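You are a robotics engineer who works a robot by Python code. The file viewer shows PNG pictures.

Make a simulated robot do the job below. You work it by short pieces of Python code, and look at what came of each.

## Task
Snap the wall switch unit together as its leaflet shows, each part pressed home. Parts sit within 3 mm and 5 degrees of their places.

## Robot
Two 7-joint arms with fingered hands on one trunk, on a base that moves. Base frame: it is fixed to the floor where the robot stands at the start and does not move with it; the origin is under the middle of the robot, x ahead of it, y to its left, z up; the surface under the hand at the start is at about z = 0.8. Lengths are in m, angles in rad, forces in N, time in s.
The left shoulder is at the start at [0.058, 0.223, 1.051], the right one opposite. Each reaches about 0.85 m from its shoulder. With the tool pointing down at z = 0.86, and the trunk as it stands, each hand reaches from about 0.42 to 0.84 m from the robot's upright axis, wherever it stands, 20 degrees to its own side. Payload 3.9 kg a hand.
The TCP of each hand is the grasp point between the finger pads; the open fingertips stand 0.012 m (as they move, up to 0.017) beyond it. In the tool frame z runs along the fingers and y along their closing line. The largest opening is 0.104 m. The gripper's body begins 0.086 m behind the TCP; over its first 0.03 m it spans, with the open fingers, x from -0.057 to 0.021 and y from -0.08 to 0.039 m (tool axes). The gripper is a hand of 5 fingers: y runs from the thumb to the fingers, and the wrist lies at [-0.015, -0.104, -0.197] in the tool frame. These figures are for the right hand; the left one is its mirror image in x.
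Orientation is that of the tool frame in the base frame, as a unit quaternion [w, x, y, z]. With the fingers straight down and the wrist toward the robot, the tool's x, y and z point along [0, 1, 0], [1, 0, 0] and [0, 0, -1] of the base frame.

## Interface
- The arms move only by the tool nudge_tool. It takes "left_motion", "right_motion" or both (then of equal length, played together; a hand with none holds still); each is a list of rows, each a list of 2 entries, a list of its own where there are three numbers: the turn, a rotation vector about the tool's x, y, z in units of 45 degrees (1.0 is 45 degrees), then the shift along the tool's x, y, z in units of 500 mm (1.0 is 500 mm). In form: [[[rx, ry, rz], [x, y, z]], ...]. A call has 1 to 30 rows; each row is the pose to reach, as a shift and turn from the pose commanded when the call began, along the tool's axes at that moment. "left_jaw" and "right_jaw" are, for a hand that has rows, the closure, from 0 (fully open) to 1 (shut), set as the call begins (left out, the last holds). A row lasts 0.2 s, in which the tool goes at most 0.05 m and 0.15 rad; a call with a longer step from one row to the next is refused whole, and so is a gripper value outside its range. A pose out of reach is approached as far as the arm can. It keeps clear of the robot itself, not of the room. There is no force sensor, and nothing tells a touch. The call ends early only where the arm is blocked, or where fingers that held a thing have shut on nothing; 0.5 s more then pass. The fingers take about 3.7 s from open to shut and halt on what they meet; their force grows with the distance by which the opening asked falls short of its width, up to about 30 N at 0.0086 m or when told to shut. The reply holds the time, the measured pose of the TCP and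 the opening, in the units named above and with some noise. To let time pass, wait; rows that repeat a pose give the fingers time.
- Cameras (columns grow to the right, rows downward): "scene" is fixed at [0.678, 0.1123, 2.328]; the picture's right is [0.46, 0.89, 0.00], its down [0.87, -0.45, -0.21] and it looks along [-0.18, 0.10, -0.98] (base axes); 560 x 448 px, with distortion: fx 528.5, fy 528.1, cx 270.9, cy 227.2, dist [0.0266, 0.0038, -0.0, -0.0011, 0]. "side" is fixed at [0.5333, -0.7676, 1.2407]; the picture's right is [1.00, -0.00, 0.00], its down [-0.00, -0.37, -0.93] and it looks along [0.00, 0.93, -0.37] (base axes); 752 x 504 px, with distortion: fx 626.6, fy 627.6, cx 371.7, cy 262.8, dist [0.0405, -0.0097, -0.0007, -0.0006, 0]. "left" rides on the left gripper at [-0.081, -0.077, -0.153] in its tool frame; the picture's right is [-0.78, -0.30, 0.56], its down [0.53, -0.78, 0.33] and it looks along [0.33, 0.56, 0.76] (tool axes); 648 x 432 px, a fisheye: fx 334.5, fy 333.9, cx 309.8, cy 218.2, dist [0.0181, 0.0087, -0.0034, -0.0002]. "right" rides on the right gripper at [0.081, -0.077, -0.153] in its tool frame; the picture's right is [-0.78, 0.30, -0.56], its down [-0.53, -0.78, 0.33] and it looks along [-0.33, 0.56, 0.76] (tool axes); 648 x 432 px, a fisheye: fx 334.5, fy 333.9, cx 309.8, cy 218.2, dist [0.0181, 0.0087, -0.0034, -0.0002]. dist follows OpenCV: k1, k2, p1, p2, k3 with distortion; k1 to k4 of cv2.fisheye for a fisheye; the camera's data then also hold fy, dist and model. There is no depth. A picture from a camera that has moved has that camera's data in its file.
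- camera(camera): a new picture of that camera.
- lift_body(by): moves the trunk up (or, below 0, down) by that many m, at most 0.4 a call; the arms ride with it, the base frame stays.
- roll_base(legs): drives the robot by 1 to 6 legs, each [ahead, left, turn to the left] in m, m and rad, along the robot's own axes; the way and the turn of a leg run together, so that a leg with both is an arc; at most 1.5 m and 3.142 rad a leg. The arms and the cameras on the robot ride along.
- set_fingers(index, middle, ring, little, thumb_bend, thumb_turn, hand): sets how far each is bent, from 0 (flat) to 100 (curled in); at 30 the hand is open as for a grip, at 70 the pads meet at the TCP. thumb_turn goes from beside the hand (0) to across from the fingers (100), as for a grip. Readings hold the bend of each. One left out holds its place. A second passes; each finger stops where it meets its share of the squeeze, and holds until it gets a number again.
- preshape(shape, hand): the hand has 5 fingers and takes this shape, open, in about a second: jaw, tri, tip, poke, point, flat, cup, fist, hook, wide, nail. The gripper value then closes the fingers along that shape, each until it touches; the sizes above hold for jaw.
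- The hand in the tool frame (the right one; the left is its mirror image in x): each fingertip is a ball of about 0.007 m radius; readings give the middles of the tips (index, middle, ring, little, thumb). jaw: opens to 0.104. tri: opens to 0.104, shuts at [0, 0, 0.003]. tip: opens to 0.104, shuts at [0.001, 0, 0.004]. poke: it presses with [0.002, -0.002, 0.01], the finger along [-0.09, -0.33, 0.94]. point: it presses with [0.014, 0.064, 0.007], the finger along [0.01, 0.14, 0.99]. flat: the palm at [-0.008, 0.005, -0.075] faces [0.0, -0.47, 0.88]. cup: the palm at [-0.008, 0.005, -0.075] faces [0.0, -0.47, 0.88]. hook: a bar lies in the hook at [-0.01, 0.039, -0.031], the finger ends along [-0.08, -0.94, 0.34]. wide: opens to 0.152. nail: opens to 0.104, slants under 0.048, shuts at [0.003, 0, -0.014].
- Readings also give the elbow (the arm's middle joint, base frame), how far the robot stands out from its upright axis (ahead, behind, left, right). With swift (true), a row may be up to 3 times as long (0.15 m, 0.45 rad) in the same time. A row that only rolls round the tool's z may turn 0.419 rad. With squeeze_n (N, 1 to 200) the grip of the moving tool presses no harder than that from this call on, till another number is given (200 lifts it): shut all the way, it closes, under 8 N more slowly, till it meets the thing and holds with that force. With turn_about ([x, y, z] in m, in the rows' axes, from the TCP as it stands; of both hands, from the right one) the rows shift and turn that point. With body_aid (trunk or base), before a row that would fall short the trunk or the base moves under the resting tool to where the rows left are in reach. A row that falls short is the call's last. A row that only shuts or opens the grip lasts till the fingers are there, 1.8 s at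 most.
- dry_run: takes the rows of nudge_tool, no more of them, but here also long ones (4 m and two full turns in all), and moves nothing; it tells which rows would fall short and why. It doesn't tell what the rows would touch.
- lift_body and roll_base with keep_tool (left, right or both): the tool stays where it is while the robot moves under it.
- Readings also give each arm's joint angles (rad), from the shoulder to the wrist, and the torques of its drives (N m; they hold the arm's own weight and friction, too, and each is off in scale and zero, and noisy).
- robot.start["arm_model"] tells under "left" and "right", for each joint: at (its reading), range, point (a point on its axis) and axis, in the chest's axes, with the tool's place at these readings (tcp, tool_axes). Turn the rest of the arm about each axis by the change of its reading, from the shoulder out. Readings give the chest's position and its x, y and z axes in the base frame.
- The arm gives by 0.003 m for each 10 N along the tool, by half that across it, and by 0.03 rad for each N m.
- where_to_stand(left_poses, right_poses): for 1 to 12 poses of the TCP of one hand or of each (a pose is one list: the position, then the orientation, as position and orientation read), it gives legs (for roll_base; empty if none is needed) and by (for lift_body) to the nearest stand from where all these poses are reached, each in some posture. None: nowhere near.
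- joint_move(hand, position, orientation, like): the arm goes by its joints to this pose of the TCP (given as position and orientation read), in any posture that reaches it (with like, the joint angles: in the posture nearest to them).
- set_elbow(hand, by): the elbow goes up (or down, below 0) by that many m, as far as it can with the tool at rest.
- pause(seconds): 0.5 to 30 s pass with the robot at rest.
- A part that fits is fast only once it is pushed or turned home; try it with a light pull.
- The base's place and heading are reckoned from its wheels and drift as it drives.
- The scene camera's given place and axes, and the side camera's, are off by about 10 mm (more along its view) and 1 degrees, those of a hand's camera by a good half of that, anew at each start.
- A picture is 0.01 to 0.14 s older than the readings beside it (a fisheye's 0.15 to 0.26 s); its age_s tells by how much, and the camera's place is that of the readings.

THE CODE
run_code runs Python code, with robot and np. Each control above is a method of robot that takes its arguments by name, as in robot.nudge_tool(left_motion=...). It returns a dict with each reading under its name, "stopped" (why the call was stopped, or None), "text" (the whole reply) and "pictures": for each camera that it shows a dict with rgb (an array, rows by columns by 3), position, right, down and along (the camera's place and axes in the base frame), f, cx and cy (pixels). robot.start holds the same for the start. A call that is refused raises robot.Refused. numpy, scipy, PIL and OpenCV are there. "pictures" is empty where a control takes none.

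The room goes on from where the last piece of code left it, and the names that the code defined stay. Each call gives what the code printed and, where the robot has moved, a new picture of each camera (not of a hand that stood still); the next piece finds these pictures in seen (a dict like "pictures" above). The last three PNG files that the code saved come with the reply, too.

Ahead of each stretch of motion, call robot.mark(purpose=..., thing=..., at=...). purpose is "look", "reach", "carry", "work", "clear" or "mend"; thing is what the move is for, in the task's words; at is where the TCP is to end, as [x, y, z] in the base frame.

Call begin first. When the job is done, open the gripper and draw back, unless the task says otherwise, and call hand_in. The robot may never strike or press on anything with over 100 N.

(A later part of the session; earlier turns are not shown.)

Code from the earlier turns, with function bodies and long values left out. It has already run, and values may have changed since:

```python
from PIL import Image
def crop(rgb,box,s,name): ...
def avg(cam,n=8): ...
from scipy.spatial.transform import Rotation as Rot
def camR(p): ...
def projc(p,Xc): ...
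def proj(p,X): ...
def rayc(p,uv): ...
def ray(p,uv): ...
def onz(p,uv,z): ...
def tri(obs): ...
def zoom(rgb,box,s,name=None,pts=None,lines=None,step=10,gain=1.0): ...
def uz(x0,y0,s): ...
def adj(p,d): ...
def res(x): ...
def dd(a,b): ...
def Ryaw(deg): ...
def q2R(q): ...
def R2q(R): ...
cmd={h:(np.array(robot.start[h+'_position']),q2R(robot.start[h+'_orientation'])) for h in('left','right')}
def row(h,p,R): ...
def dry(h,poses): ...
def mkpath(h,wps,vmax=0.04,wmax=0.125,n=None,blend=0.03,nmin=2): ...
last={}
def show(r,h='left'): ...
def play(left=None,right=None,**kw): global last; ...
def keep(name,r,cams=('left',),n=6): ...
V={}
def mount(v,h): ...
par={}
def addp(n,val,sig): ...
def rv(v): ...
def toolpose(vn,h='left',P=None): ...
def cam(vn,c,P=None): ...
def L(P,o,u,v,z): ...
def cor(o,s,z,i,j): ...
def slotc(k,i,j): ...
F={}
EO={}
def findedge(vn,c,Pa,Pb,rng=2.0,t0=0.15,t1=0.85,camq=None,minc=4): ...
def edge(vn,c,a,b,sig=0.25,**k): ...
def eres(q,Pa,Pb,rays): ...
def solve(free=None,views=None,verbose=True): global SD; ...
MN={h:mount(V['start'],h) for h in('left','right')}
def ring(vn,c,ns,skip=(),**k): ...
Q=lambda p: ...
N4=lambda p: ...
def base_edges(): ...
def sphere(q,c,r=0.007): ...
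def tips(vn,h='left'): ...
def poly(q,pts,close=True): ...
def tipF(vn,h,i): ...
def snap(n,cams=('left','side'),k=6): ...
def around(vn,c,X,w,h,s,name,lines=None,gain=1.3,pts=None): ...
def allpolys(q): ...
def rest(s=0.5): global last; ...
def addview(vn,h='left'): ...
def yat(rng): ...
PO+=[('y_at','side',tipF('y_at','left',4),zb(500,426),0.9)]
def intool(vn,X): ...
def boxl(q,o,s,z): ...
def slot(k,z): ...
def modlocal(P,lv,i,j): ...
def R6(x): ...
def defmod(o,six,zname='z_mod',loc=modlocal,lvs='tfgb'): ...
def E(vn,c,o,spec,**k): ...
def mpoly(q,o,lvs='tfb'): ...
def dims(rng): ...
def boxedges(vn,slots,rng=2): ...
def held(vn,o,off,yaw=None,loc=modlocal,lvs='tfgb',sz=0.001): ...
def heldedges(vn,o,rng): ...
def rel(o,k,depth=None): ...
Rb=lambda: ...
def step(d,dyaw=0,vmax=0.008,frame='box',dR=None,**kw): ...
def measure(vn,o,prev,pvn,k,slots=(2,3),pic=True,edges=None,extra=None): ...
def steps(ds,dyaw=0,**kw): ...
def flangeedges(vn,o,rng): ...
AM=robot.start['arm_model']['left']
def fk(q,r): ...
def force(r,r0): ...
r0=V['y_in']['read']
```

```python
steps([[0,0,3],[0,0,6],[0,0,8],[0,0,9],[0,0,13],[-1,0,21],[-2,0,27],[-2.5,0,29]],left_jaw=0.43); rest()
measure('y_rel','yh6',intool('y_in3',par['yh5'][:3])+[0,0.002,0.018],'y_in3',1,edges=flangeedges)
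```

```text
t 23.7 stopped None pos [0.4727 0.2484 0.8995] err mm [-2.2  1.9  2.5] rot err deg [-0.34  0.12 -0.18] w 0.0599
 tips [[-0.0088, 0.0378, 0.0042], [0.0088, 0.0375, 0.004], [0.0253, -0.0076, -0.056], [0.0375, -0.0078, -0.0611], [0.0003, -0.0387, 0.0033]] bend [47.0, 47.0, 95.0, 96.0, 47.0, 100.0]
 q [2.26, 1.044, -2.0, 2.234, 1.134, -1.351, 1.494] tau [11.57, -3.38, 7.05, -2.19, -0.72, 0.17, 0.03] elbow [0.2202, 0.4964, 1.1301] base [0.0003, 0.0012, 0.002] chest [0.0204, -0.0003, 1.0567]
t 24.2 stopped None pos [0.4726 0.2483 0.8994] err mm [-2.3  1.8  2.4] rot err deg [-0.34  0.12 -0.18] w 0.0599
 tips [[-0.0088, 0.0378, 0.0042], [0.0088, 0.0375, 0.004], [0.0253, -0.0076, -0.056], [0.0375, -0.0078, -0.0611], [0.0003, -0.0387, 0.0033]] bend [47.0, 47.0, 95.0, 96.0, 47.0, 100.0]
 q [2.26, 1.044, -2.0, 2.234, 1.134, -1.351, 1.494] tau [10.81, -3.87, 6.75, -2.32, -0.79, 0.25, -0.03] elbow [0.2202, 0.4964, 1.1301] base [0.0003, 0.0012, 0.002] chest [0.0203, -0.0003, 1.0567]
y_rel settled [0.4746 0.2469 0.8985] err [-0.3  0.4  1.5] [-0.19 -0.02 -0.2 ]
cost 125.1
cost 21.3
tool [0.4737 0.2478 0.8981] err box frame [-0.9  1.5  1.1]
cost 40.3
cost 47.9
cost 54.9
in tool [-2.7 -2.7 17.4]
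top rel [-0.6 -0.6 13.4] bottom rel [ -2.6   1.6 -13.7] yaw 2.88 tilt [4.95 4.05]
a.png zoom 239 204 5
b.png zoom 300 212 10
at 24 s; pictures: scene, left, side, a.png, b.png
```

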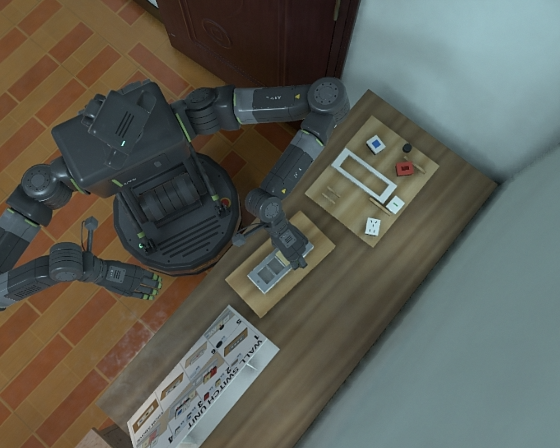

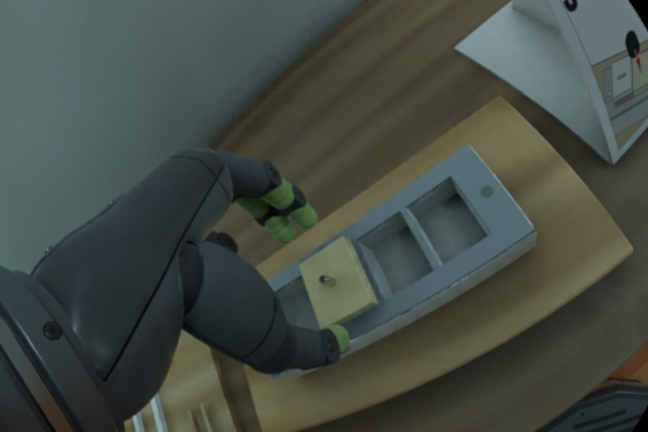

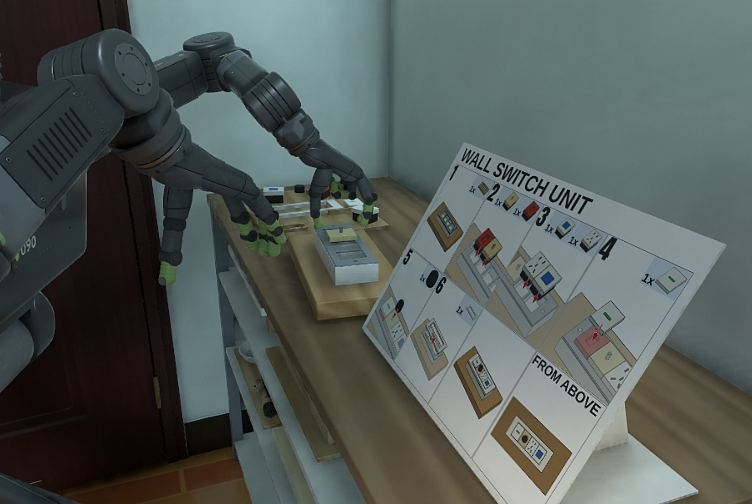

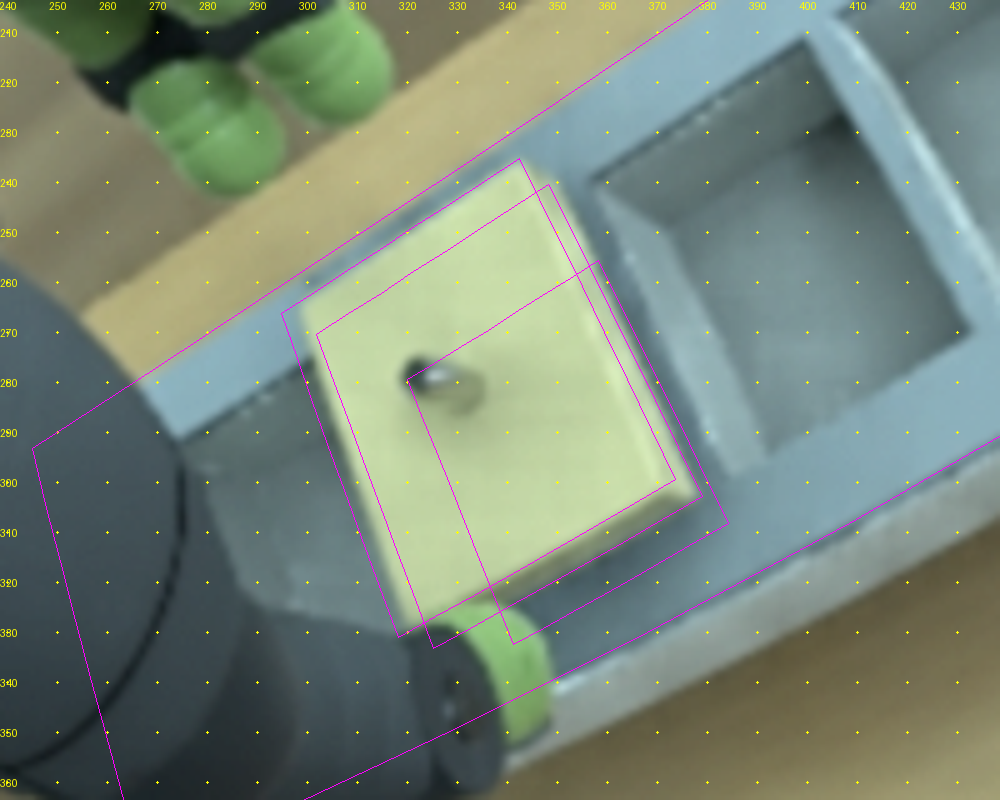

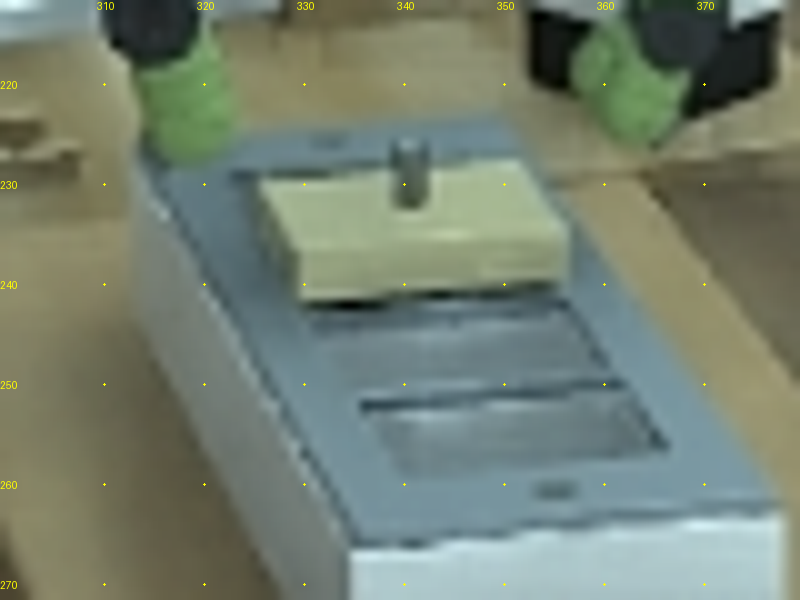

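```python
r0=last
play([cmd['left']],left_jaw=0.81,squeeze_n=200)
steps([[-0.5,-1,-4],[-0.5,-1,-9],[-0.5,-1,-13],[-0.5,-1,-17],[-0.5,-1,-20],[-0.5,-1,-21]]); print('F',force(last,r0)); rest(); print('F',force(last,r0))
snap('y_press')
def sidecmp(ns,box=(305,212,380,262),s=8,name='b.png'):
    ims=[zoom(V[n]['side']['rgb'],box,s,gain=1.4) for n in ns]; w,h=ims[0].size
    im=Image.new('RGB',(w*2,h*((len(ns)+1)//2)))
    for i,a in enumerate(ims): im.paste(a,(w*(i%2),h*(i//2)))
    im.save(name)
sidecmp(['y_rel','y_press'])
around('y_press','left',slot(1,0.87),200,160,5,'a.png',gain=1.6)
```

```text
t 25.8 stopped None pos [0.4727 0.2482 0.8992] err mm [-2.2  1.7  2.2] rot err deg [-0.34  0.12 -0.18] w 0.0178
 tips [[-0.0079, 0.017, 0.0039], [0.0091, 0.0163, 0.0041], [0.0252, -0.0072, -0.0554], [0.0375, -0.0078, -0.0611], [-0.0004, -0.0169, 0.0036]] bend [62.0, 63.0, 95.0, 96.0, 63.0, 100.0]
 q [2.26, 1.044, -2.0, 2.234, 1.134, -1.351, 1.494] tau [11.2, -3.71, 6.84, -2.49, -0.79, 0.23, -0.02] elbow [0.2202, 0.4964, 1.1301] base [0.0003, 0.0012, 0.002] chest [0.0203, -0.0003, 1.0567]
t 27.5 stopped None pos [0.4734 0.2444 0.8883] err mm [-1.3 -1.  12.3] rot err deg [-0.3  -0.2  -0.02] w 0.0196
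 tips [[-0.0081, 0.0157, 0.004], [0.0088, 0.015, 0.0036], [0.0256, -0.007, -0.0564], [0.0368, -0.0078, -0.0637], [0.0009, -0.0168, 0.0018]] bend [63.0, 65.0, 96.0, 97.0, 62.0, 100.0]
 q [2.225, 1.04, -2.004, 2.234, 1.101, -1.333, 1.513] tau [3.38, -2.9, -0.08, -1.96, 0.06, 0.03, -0.12] elbow [0.2227, 0.4969, 1.1232] base [0.0003, 0.0012, 0.002] chest [0.0171, 0.0002, 1.0569]
F [-5.5404 -0.9674 20.5501]
t 28.0 stopped None pos [0.4734 0.2443 0.8881] err mm [-1.3 -1.1 12.1] rot err deg [-0.3  -0.2  -0.02] w 0.0207
 tips [[-0.0081, 0.0162, 0.003], [0.0092, 0.0154, 0.0026], [0.0249, -0.0062, -0.0576], [0.0349, -0.0094, -0.0629], [0.0009, -0.0168, 0.0018]] bend [64.0, 64.0, 96.0, 97.0, 62.0, 100.0]
 q [2.224, 1.04, -2.004, 2.234, 1.101, -1.333, 1.513] tau [2.58, -3.89, -0.17, -1.95, 0.29, 0.16, -0.12] elbow [0.2227, 0.4969, 1.1232] base [0.0003, 0.0012, 0.002] chest [0.0171, 0.0002, 1.0569]
F [-5.7009  0.011  21.94  ]
y_press settled [0.4747 0.2427 0.8895] err [-0.1 -2.8 13.5] [-0.21 -0.41 -0.06]
a.png zoom 224 205 5
at 28 s; pictures: scene, left, side, b.png, a.png
```

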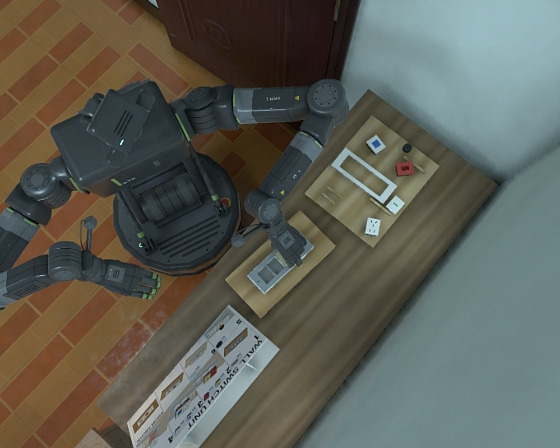

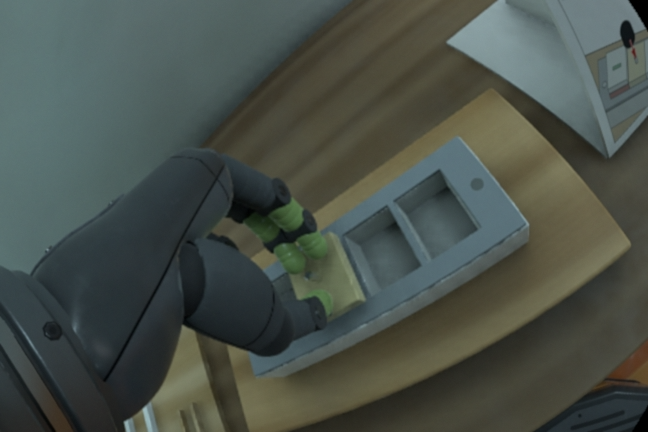

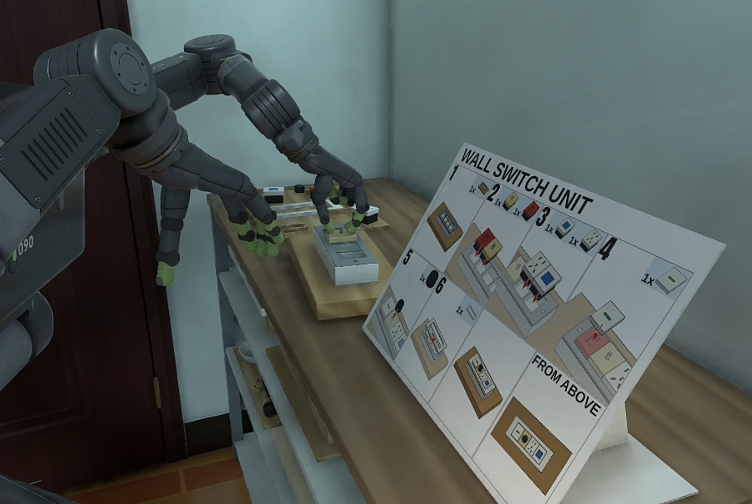

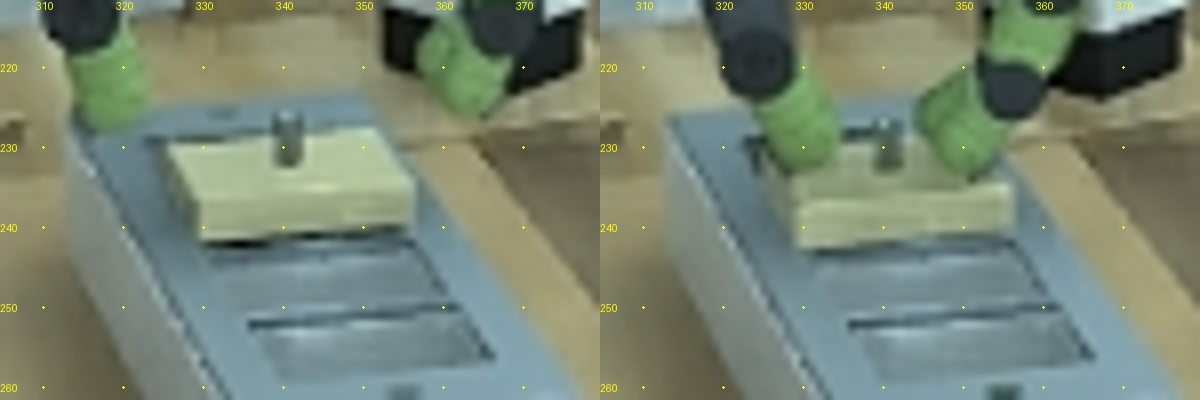

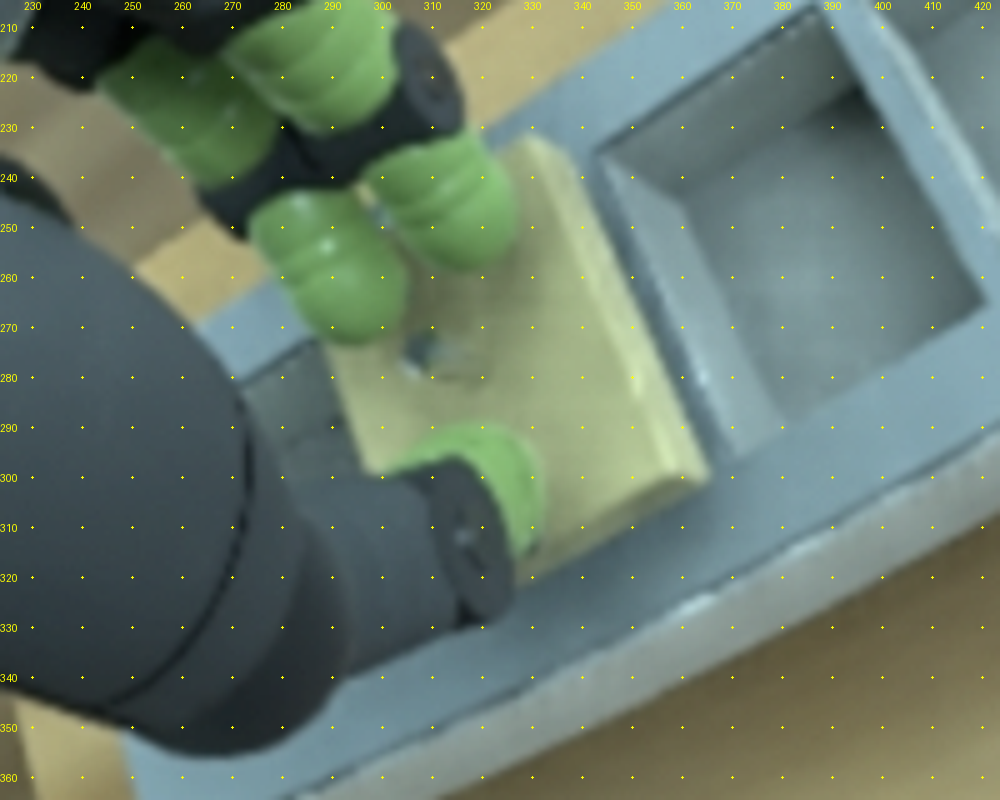

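```python
steps([[0,0,6],[0,0.5,13],[0,1,16]])
play([cmd['left']],left_jaw=0.44)
snap('y_free')
steps([[0.5,0,-4],[1,0,-9],[1.5,0,-13],[1.5,0,-14.5]]); r0=last
play([cmd['left']],left_jaw=1.0,squeeze_n=12); print(force(last,r0))
snap('y_regrip'); r0=last
steps([[0,0,2.5],[0,0,5],[0,0,6]]); rest(); print('F',force(last,r0))
snap('y_pull')
sidecmp(['y_press','y_free','y_regrip','y_pull'])
around('y_pull','left',slot(1,0.87),200,160,5,'a.png',gain=1.6)
```

```text
t 29.2 stopped None pos [0.4744 0.2481 0.8938] err mm [-0.1  1.7  1.8] rot err deg [-0.11  0.23 -0.18] w 0.0179
 tips [[-0.0092, 0.0171, 0.0043], [0.0086, 0.0171, 0.0041], [0.0247, -0.0064, -0.0552], [0.0358, -0.0087, -0.0617], [-0.0007, -0.018, 0.0034]] bend [62.0, 62.0, 95.0, 96.0, 63.0, 100.0]
 q [2.255, 1.04, -2.016, 2.238, 1.119, -1.34, 1.506] tau [11.47, -3.13, 6.99, -2.53, -0.68, 0.14, -0.06] elbow [0.2218, 0.4977, 1.1319] base [0.0004, 0.0012, 0.002] chest [0.0191, 0.0003, 1.0557]
t 30.1 stopped None pos [0.4739 0.2479 0.894 ] err mm [-0.6  1.5  2. ] rot err deg [-0.27  0.21 -0.18] w 0.0564
 tips [[-0.009, 0.036, 0.0045], [0.0087, 0.0362, 0.0047], [0.0247, -0.0064, -0.0552], [0.0358, -0.0087, -0.0617], [0.0006, -0.0367, 0.0026]] bend [48.0, 48.0, 95.0, 96.0, 49.0, 100.0]
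 q [2.255, 1.04, -2.016, 2.239, 1.119, -1.342, 1.508] tau [10.83, -4.05, 6.84, -2.4, -0.77, 0.24, -0.03] elbow [0.2218, 0.4977, 1.1319] base [0.0003, 0.0012, 0.002] chest [0.019, 0.0003, 1.0558]
y_free settled [0.4732 0.2459 0.8921] err [-1.3 -0.5  0.1] [-0.14 -0.05 -0.15]
t 31.4 stopped None pos [0.4759 0.2482 0.8789] err mm [-0.   1.4  1.4] rot err deg [-0.27  0.21 -0.18] w 0.0569
 tips [[-0.009, 0.036, 0.0045], [0.0087, 0.0362, 0.0047], [0.0247, -0.0064, -0.0552], [0.0358, -0.0087, -0.0617], [0.0006, -0.0367, 0.0026]] bend [48.0, 48.0, 95.0, 96.0, 50.0, 100.0]
 q [2.217, 1.038, -2.028, 2.236, 1.075, -1.323, 1.525] tau [11.8, -2.99, 6.97, -1.93, -0.71, 0.13, 0.03] elbow [0.2263, 0.4928, 1.128] base [0.0003, 0.0012, 0.002] chest [0.0191, 0.0003, 1.0558]
t 33.2 stopped None pos [0.4761 0.2481 0.8793] err mm [0.2 1.3 1.8] rot err deg [-0.18  0.14 -0.18] w 0.0399
 tips [[-0.0078, 0.0251, 0.004], [0.0093, 0.0252, 0.0041], [0.0241, -0.0087, -0.0615], [0.0355, -0.0085, -0.0686], [-0.0007, -0.0326, 0.0026]] bend [56.0, 56.0, 99.0, 100.0, 53.0, 100.0]
 q [2.217, 1.038, -2.026, 2.236, 1.075, -1.323, 1.525] tau [11.23, -3.14, 6.5, -1.86, -0.6, 0.09, -0.04] elbow [0.2263, 0.4928, 1.128] base [0.0003, 0.0012, 0.002] chest [0.0191, 0.0003, 1.0558]
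[-0.0044 -0.1141  1.3163]
y_regrip settled [0.4774 0.2458 0.8787] err [ 1.5 -1.   1.2] [-0.15 -0.07 -0.21]
t 34.3 stopped None pos [0.4747 0.2478 0.8875] err mm [-1.2  1.   4. ] rot err deg [-0.32 -0.04 -0.18] w 0.0336
 tips [[-0.0077, 0.0216, 0.0027], [0.0086, 0.019, 0.0015], [0.0256, -0.0043, -0.0653], [0.0373, -0.005, -0.0695], [0.001, -0.0233, 0.0021]] bend [60.0, 62.0, 100.0, 100.0, 56.0, 100.0]
 q [2.231, 1.04, -2.014, 2.236, 1.094, -1.333, 1.517] tau [10.45, -4.09, 6.27, -2.41, -0.52, 0.42, -0.08] elbow [0.2234, 0.4934, 1.1275] base [0.0003, 0.0012, 0.002] chest [0.0177, -0.0004, 1.0573]
t 34.8 stopped None pos [0.4755 0.2461 0.8882] err mm [-0.4 -0.7  4.7] rot err deg [-0.34  0.12 -0.18] w 0.0312
 tips [[-0.0081, 0.0198, 0.0036], [0.0093, 0.0193, 0.0031], [0.0245, -0.006, -0.0623], [0.0359, -0.0065, -0.0671], [0.001, -0.0233, 0.0021]] bend [60.0, 62.0, 99.0, 100.0, 57.0, 100.0]
 q [2.231, 1.038, -2.012, 2.234, 1.096, -1.333, 1.517] tau [10.04, -3.87, 5.74, -2.29, -0.55, 0.34, -0.05] elbow [0.2239, 0.4966, 1.1301] base [0.0003, 0.0012, 0.002] chest [0.0181, -0.0003, 1.057]
F [-2.4673  0.8849  3.7977]
y_pull settled [0.4765 0.2459 0.8879] err [ 0.6 -0.9  4.4] [-0.35 -0.14 -0.22]
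a.png zoom 228 206 5
at 35 s; pictures: scene, left, side, b.png, a.png
```

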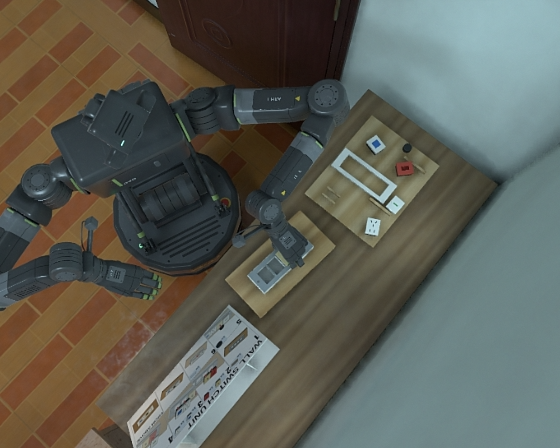

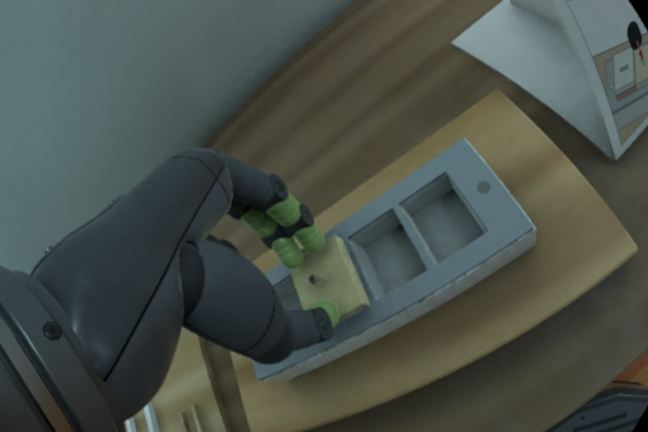

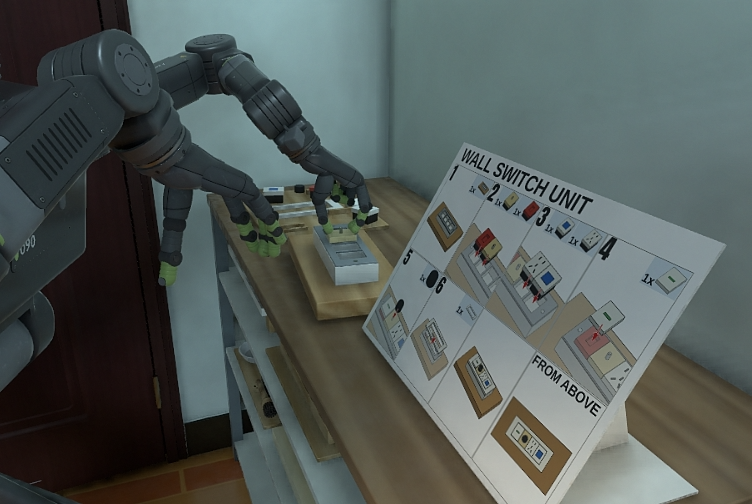

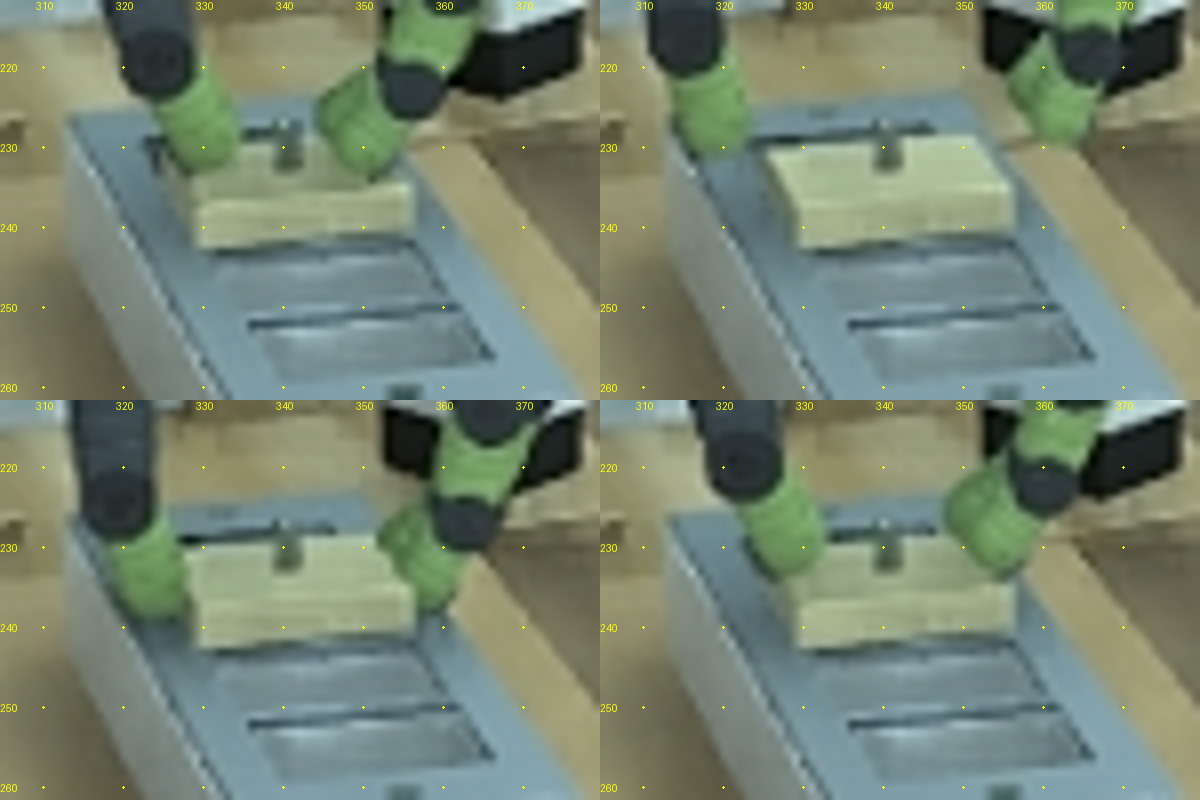

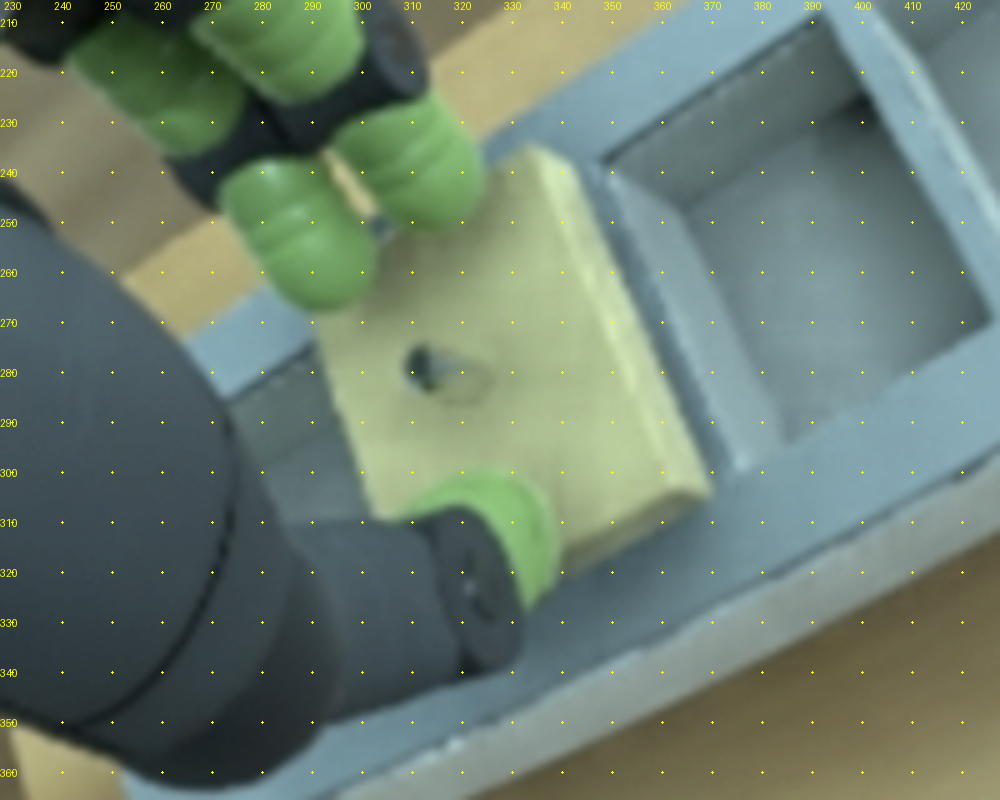

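```python
def obj(o): return np.array([*par[o][:2],par['z_mod'][0]]),par[o][2]
g,yw=obj('red')
robot.mark(purpose='reach',thing='red switch module',at=g.round(4).tolist())
p0=cmd['left'][0]
pl=mkpath('left',[(p0+[0,0,0.035],cmd['left'][1]),(g+[0.005,-0.03,0.065],yw-3),(g+[0.001,0,0.035],yw)],vmax=0.04,blend=0.02)
print(len(pl)); play(pl,left_jaw=0.37,squeeze_n=200); rest(); snap('r_hover',('left','side','scene'))
q=cam('r_hover','left')
zoom(V['r_hover']['left']['rgb'],(200,100,640,432),3,'a.png',lines=allpolys(q)[1:8],step=0)
```

```text
15
t 38.4 stopped None pos [0.4021 0.6908 0.8759] err mm [-0.6  2.9  2.9] rot err deg [-0.25 -0.07 -0.06] w 0.0657
 tips [[-0.0076, 0.0401, 0.0047], [0.0088, 0.0404, 0.0036], [0.0251, -0.0065, -0.0553], [0.0363, -0.0085, -0.0626], [0.0002, -0.0412, 0.0025]] bend [45.0, 45.0, 95.0, 96.0, 44.0, 99.0]
 q [2.342, 1.669, -2.039, 1.573, 0.932, -1.408, 1.122] tau [5.61, -9.16, 7.71, -0.2, -0.8, 0.43, 0.02] elbow [0.0509, 0.5499, 1.035] base [0.0003, 0.0012, 0.002] chest [0.0188, 0.002, 1.0566]
t 38.9 stopped None pos [0.4008 0.6912 0.8755] err mm [-1.9  3.3  2.5] rot err deg [-0.25 -0.07 -0.17] w 0.0657
 tips [[-0.0076, 0.0401, 0.0047], [0.0088, 0.0404, 0.0036], [0.0251, -0.0065, -0.0553], [0.0363, -0.0085, -0.0626], [0.0002, -0.0412, 0.0025]] bend [45.0, 45.0, 95.0, 96.0, 44.0, 99.0]
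 q [2.34, 1.669, -2.04, 1.573, 0.93, -1.407, 1.124] tau [5.39, -9.74, 7.71, -0.34, -0.71, 0.46, 0.0] elbow [0.0509, 0.5499, 1.035] base [0.0003, 0.0012, 0.002] chest [0.0189, 0.002, 1.0566]
r_hover settled [0.4029 0.689  0.8742] err [0.3 1.1 1.2] [-0.19 -0.29 -0.01]
at 39 s; pictures: scene, left, side, a.png
```

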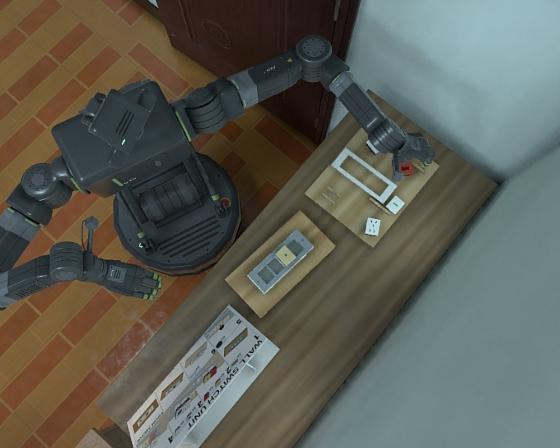

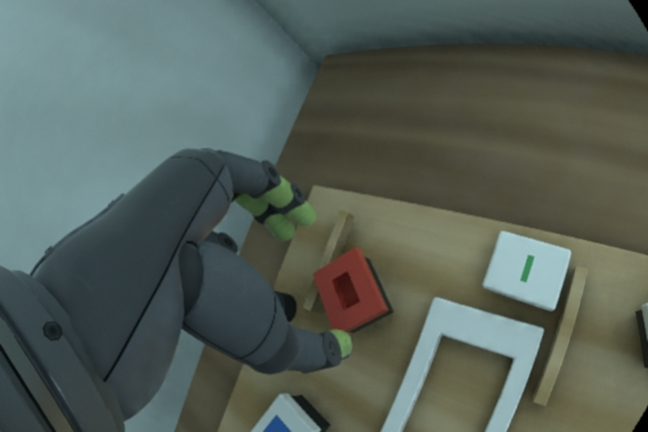

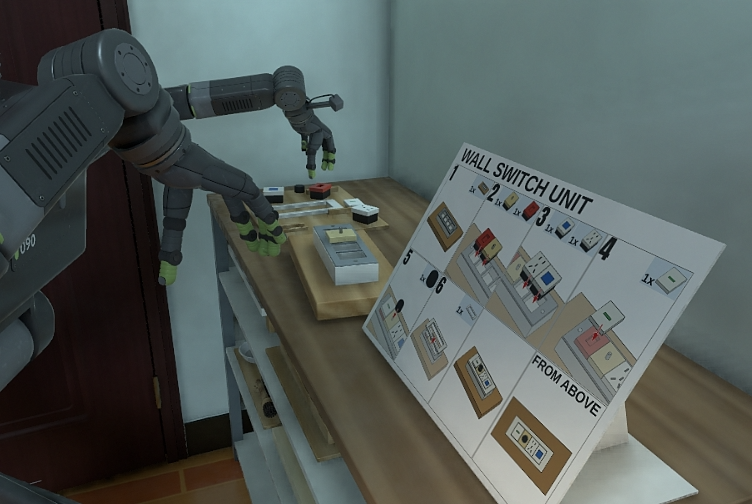

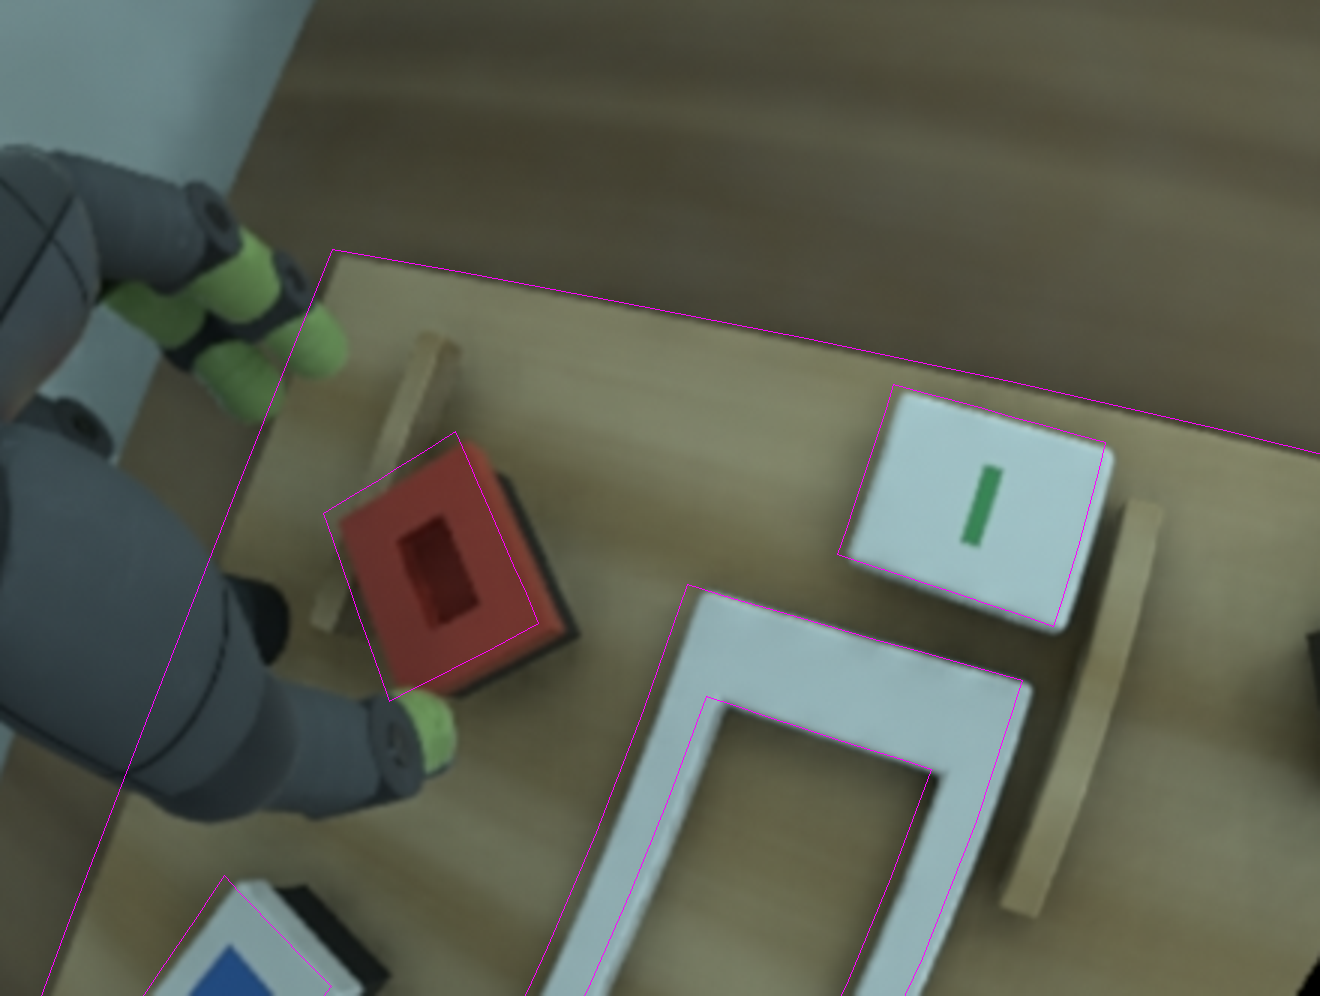

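```python
restv=[k for k in V if k not in('y_free',)]
ms=[mount(V[k],'left') for k in restv]; print(np.mean([m[1] for m in ms],0),np.std([m[1] for m in ms],0))
MN['left']=(Rot.from_matrix([m[0] for m in ms]).mean().as_matrix(),np.array([-0.081,-0.0768,-0.1527]))
def addview(vn,h='left'):
    V[vn][h].pop('TR',None); par.pop('v_'+vn+h,None); p,R=toolpose(vn,h); r=V[vn]['read']
    d=np.r_[Rot.from_matrix(R.T@q2R(r[h+'_orientation'])).as_rotvec(),np.array(r[h+'_position'])-p]/2
    addp('v_'+vn+h,d,[.0015]*3+[.0006]*3)
for k in V: addview(k)
z=uz(200,100,3)
PO+=[('r_hover','left',n,z(*uv),0.8) for n,uv in dict(re2=(339,521),re3=(468,439),rkc=(981,505),frFL=(704,591),fiFR=(943,775),trFL=(339,254),rk2=(903,391),rk1=(848,558)).items()]
GV=['start','y_hover','y_at','y_slot','r_hover']
def gfree(): return [k for k in par if not(len(par[k])==6 and not k.startswith(('c_','v_'))) and not(k.startswith('v_') and not any(k in('v_'+v+'left','v_'+v+'right') for v in GV))]
for k in list(EO):
    if k[2].startswith('yh'): EO.pop(k)
solve(free=gfree(),views=GV,verbose=False)
vn='r_hover'
E(vn,'left','red','tpp-tpm tpp-tmp,.1,.8 fpm-fmm fmm-fmp,.05,.6 bpm-bmm bmm-bmp,.05,.7',minc=2.5)
E(vn,'left','blue','tpp-tmp,.1,.8 fpp-fpm,.1,.8 bpp-bpm')
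ring(vn,'left',N4('rk'),skip=(2,)); edge(vn,'left','frFL','frNL',t0=.03,t1=.45); edge(vn,'left','frFL','frFR'); edge(vn,'left','fiFR','fiNR',t0=.03,t1=.3); edge(vn,'left','fiFR','fiFL'); edge(vn,'left','trFL','trFR',t0=.03,t1=.6)
solve(free=gfree(),views=GV)
print(toolpose('r_hover')[0],cmd['left'][0],par['v_r_hoverleft'])
c=uz(220,25,5)
for n,a,b in [('rib1 far -',(1162,508),(1186,607)),('rib1 far +',(1127,500),(1160,582)),('rib1 near -',(1037,917),(800,916)),('rib1 near +',(1000,905),(777,882)),('rib2 far',(432,336),(666,155))]:
    X_,e_=tri([(cam('r_hover','left'),z(*a)),(cam('y_hover','left'),c(*b))]); print(n,X_,e_,'in rocker frame',(rv([0,0,-np.radians(par['rocker'][2])])@(X_-[*par['rocker'][:2],par['z_rocker'][0]])*1000).round(1))
for n in('frFL','frFR'): print(n,(rv([0,0,-np.radians(par['rocker'][2])])@(F[n](par)-[*par['rocker'][:2],par['z_rocker'][0]])*1000).round(1))
around('r_hover','left',obj('red')[0],130,130,8,'a.png',lambda q:mpoly(q,'red')[:1],gain=1.8)
```

```text
[-0.0815 -0.0763 -0.1526] [0.0011 0.0011 0.0007]
cost 495.5
cost 547.1
c_scene [ 0.0103 -0.005   0.0112 -0.003  -0.0077  0.0101] +- [0.0038 0.004  0.0017 0.006  0.0057 0.0037]
c_side [-0.0109 -0.0021 -0.0065 -0.0084  0.0051  0.    ] +- [0.0011 0.0011 0.0015 0.0013 0.0021 0.0014]
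c_left [-0.002  -0.0005  0.0043  0.0019 -0.0012  0.0019] +- [0.0014 0.0015 0.0014 0.0005 0.0004 0.0006]
c_right [-0.0018 -0.0004 -0.0003 -0.0026  0.0036  0.0016] +- [0.0034 0.0041 0.0026 0.0016 0.0014 0.0013]
box [ 0.4775  0.227  15.344 ] +- [0.0004 0.0005 0.0935]
s_box [0.0676 0.1911] +- [0.0003 0.0004]
z_box [0.8672] +- [0.0006]
s_board [0.1486 0.298 ] +- [0.0005 0.0006]
z_board [0.8323] +- [0.0007]
s_slot [0.044  0.0342] +- [0.0001 0.0002]
pitch [0.0379] +- [0.0001]
screw [0.0856] +- [0.0003]
tray [ 0.3819  0.5925 21.9777] +- [0.0005 0.0005 0.0978]
s_tray [0.258  0.3285] +- [0.0006 0.0007]
z_tray [0.8095] +- [0.0007]
s_mod [0.0472 0.0373] +- [0.0001 0.0001]
z_mod [0.8374] +- [0.0007]
socket [  0.5107   0.5133 -40.3344] +- [0.0004 0.0004 0.229 ]
yellow0 [  0.41     0.488  106.8002] +- [0.0004 0.0004 0.545 ]
yellow [  0.4507   0.487  108.5831] +- [0.0004 0.0004 0.2552]
red [ 0.4015  0.6875 68.9452] +- [0.0005 0.0006 0.2807]
blue [0.2952 0.65   8.6123] +- [0.0006 0.0006 0.5475]
rocker [  0.4831   0.6098 109.2684] +- [0.0005 0.0005 0.2791]
s_rocker [0.0454 0.0366] +- [0.0002 0.0002]
z_rocker [0.8218] +- [0.0007]
frame [  0.3598   0.5746 113.1851] +- [0.0005 0.0005 0.1342]
s_frame [0.0715 0.1947] +- [0.0003 0.0006]
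s_fin [0.0481 0.1526] +- [0.0003 0.0006]
z_frame [0.8178] +- [0.0007]
knob [ 0.3472  0.7325 -0.    ] +- [0.0009 0.0016 1.    ]
z_knob [0.8241] +- [0.0015]
t_fl [0.0085] +- [0.0002]
s_body [0.0422 0.0321] +- [0.0002 0.0002]
h_mod [0.0271] +- [0.0002]
[0.4021 0.6904 0.8763] [0.4027 0.6879 0.873 ] [-0.0003 -0.0002 -0.0016 -0.0004  0.0011  0.002 ]
rib1 far - [0.5046 0.5796 0.8209] [array([-0. ,  0.1]), array([ 0.1, -0.1])] in rocker frame [-35.5 -10.4  -0.9]
rib1 far + [0.502  0.5864 0.8198] [array([-0. ,  0.1]), array([ 0., -0.])] in rocker frame [-28.3 -10.2  -2. ]
rib1 near - [0.432  0.5499 0.8217] [array([ 0.1, -0.2]), array([-0.1,  0.1])] in rocker frame [-39.7  68.   -0.1]
rib1 near + [0.4291 0.5569 0.8217] [array([ 0.2, -0.3]), array([-0.2,  0.1])] in rocker frame [-32.   68.4  -0.1]
rib2 far [0.4387 0.7389 0.8218] [array([-0.1,  0.7]), array([ 0.3, -0.4])] in rocker frame [136.6  -0.7   0. ]
frFL [49.8 33.4 -4. ]
frFR [-21.5  28.5  -4. ]
a.png zoom 279 225 8
at 39 s; pictures: a.png
```

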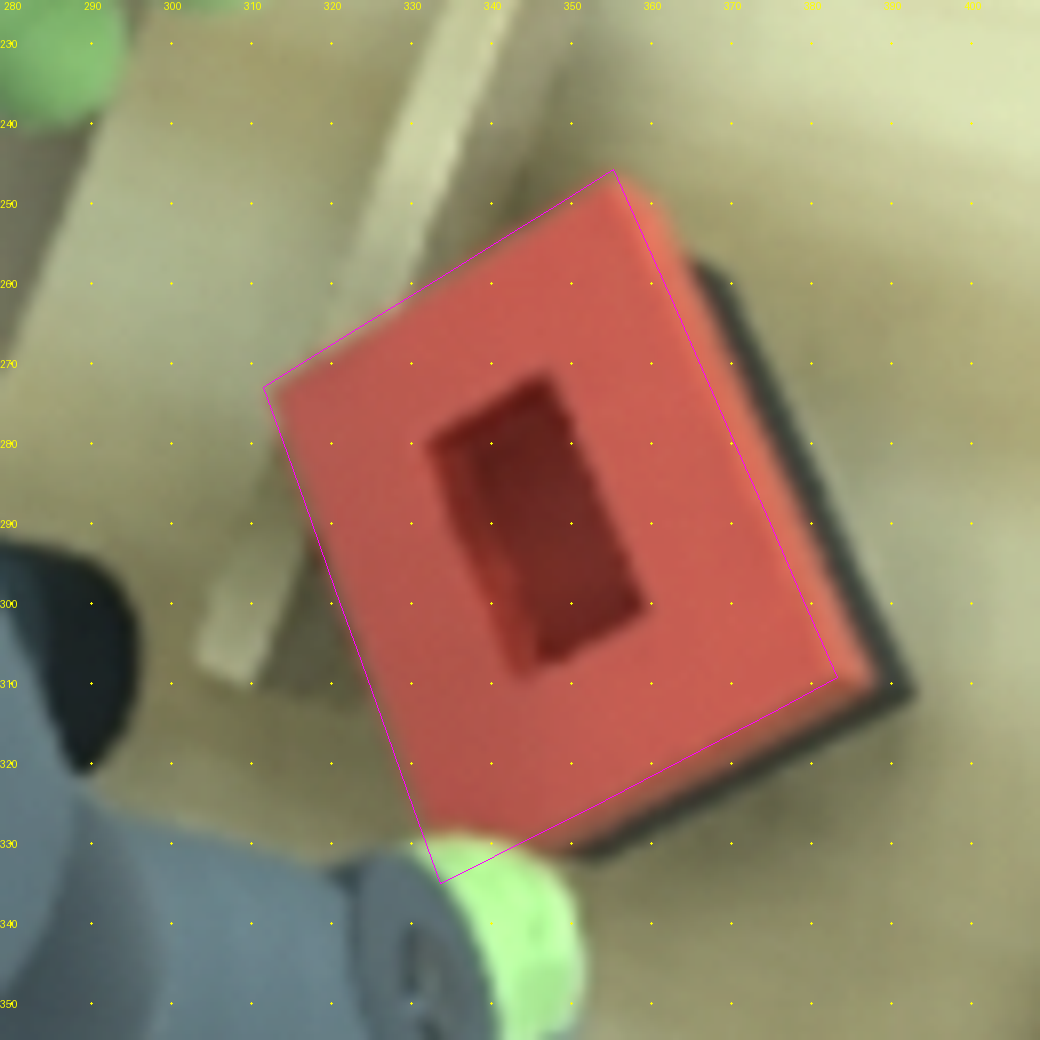

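```python
zr=uz(279,225,8)
hc=onz(cam('r_hover','left'),[zr(423,441),zr(550,368),zr(646,614),zr(520,684)],par['z_mod'][0])
print('hole',((hc-obj('red')[0])@rv([0,0,np.radians(par['red'][2])])*1000).round(1))
play(mkpath('left',[((0.4028,0.6874,0.835),69.0)],vmax=0.015))
play([cmd['left']],left_jaw=1.0,squeeze_n=15)
snap('r_grip')
around('r_grip','left',obj('red')[0],170,150,6,'a.png',lambda q:mpoly(q,'red')[:1],gain=1.6)
around('r_grip','side',obj('red')[0],70,50,10,'b.png')
```

```text
hole [[ 11.3   6.2   0. ]
 [ 11.1  -6.7   0. ]
 [-11.6  -6.3   0. ]
 [-11.7   5.9   0. ]]
t 40.7 stopped None pos [0.4009 0.6886 0.8378] err mm [-1.9  1.2  2.8] rot err deg [-0.25 -0.07  0.09] w 0.0657
 tips [[-0.0076, 0.0401, 0.0047], [0.0088, 0.0404, 0.0036], [0.0251, -0.0065, -0.0553], [0.0363, -0.0085, -0.0626], [0.0002, -0.0412, 0.0025]] bend [45.0, 45.0, 95.0, 96.0, 44.0, 99.0]
 q [2.269, 1.674, -2.091, 1.581, 0.918, -1.311, 1.199] tau [6.05, -7.87, 8.08, -0.41, -0.8, 0.39, 0.03] elbow [0.0492, 0.55, 1.0343] base [0.0003, 0.0012, 0.002] chest [0.0189, 0.002, 1.0566]
t 42.5 stopped None pos [0.4009 0.6886 0.8378] err mm [-1.9  1.2  2.8] rot err deg [-0.25 -0.07  0.2 ] w 0.04
 tips [[-0.0093, 0.0273, 0.0035], [0.0077, 0.0268, 0.0039], [0.0239, -0.007, -0.0597], [0.0367, -0.0067, -0.0667], [-0.0004, -0.03, 0.0023]] bend [55.0, 55.0, 98.0, 99.0, 55.0, 100.0]
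 q [2.269, 1.674, -2.091, 1.581, 0.918, -1.311, 1.199] tau [5.73, -8.22, 7.86, -0.56, -0.73, 0.45, 0.0] elbow [0.0492, 0.55, 1.0343] base [0.0003, 0.0012, 0.002] chest [0.0189, 0.002, 1.0566]
r_grip settled [0.4013 0.688  0.8377] err [-1.5  0.6  2.7] [-0.28 -0.09  0.23]
a.png zoom 225 200 6
b.png zoom 284 160 10
at 42 s; pictures: scene, left, side, a.png, b.png
```

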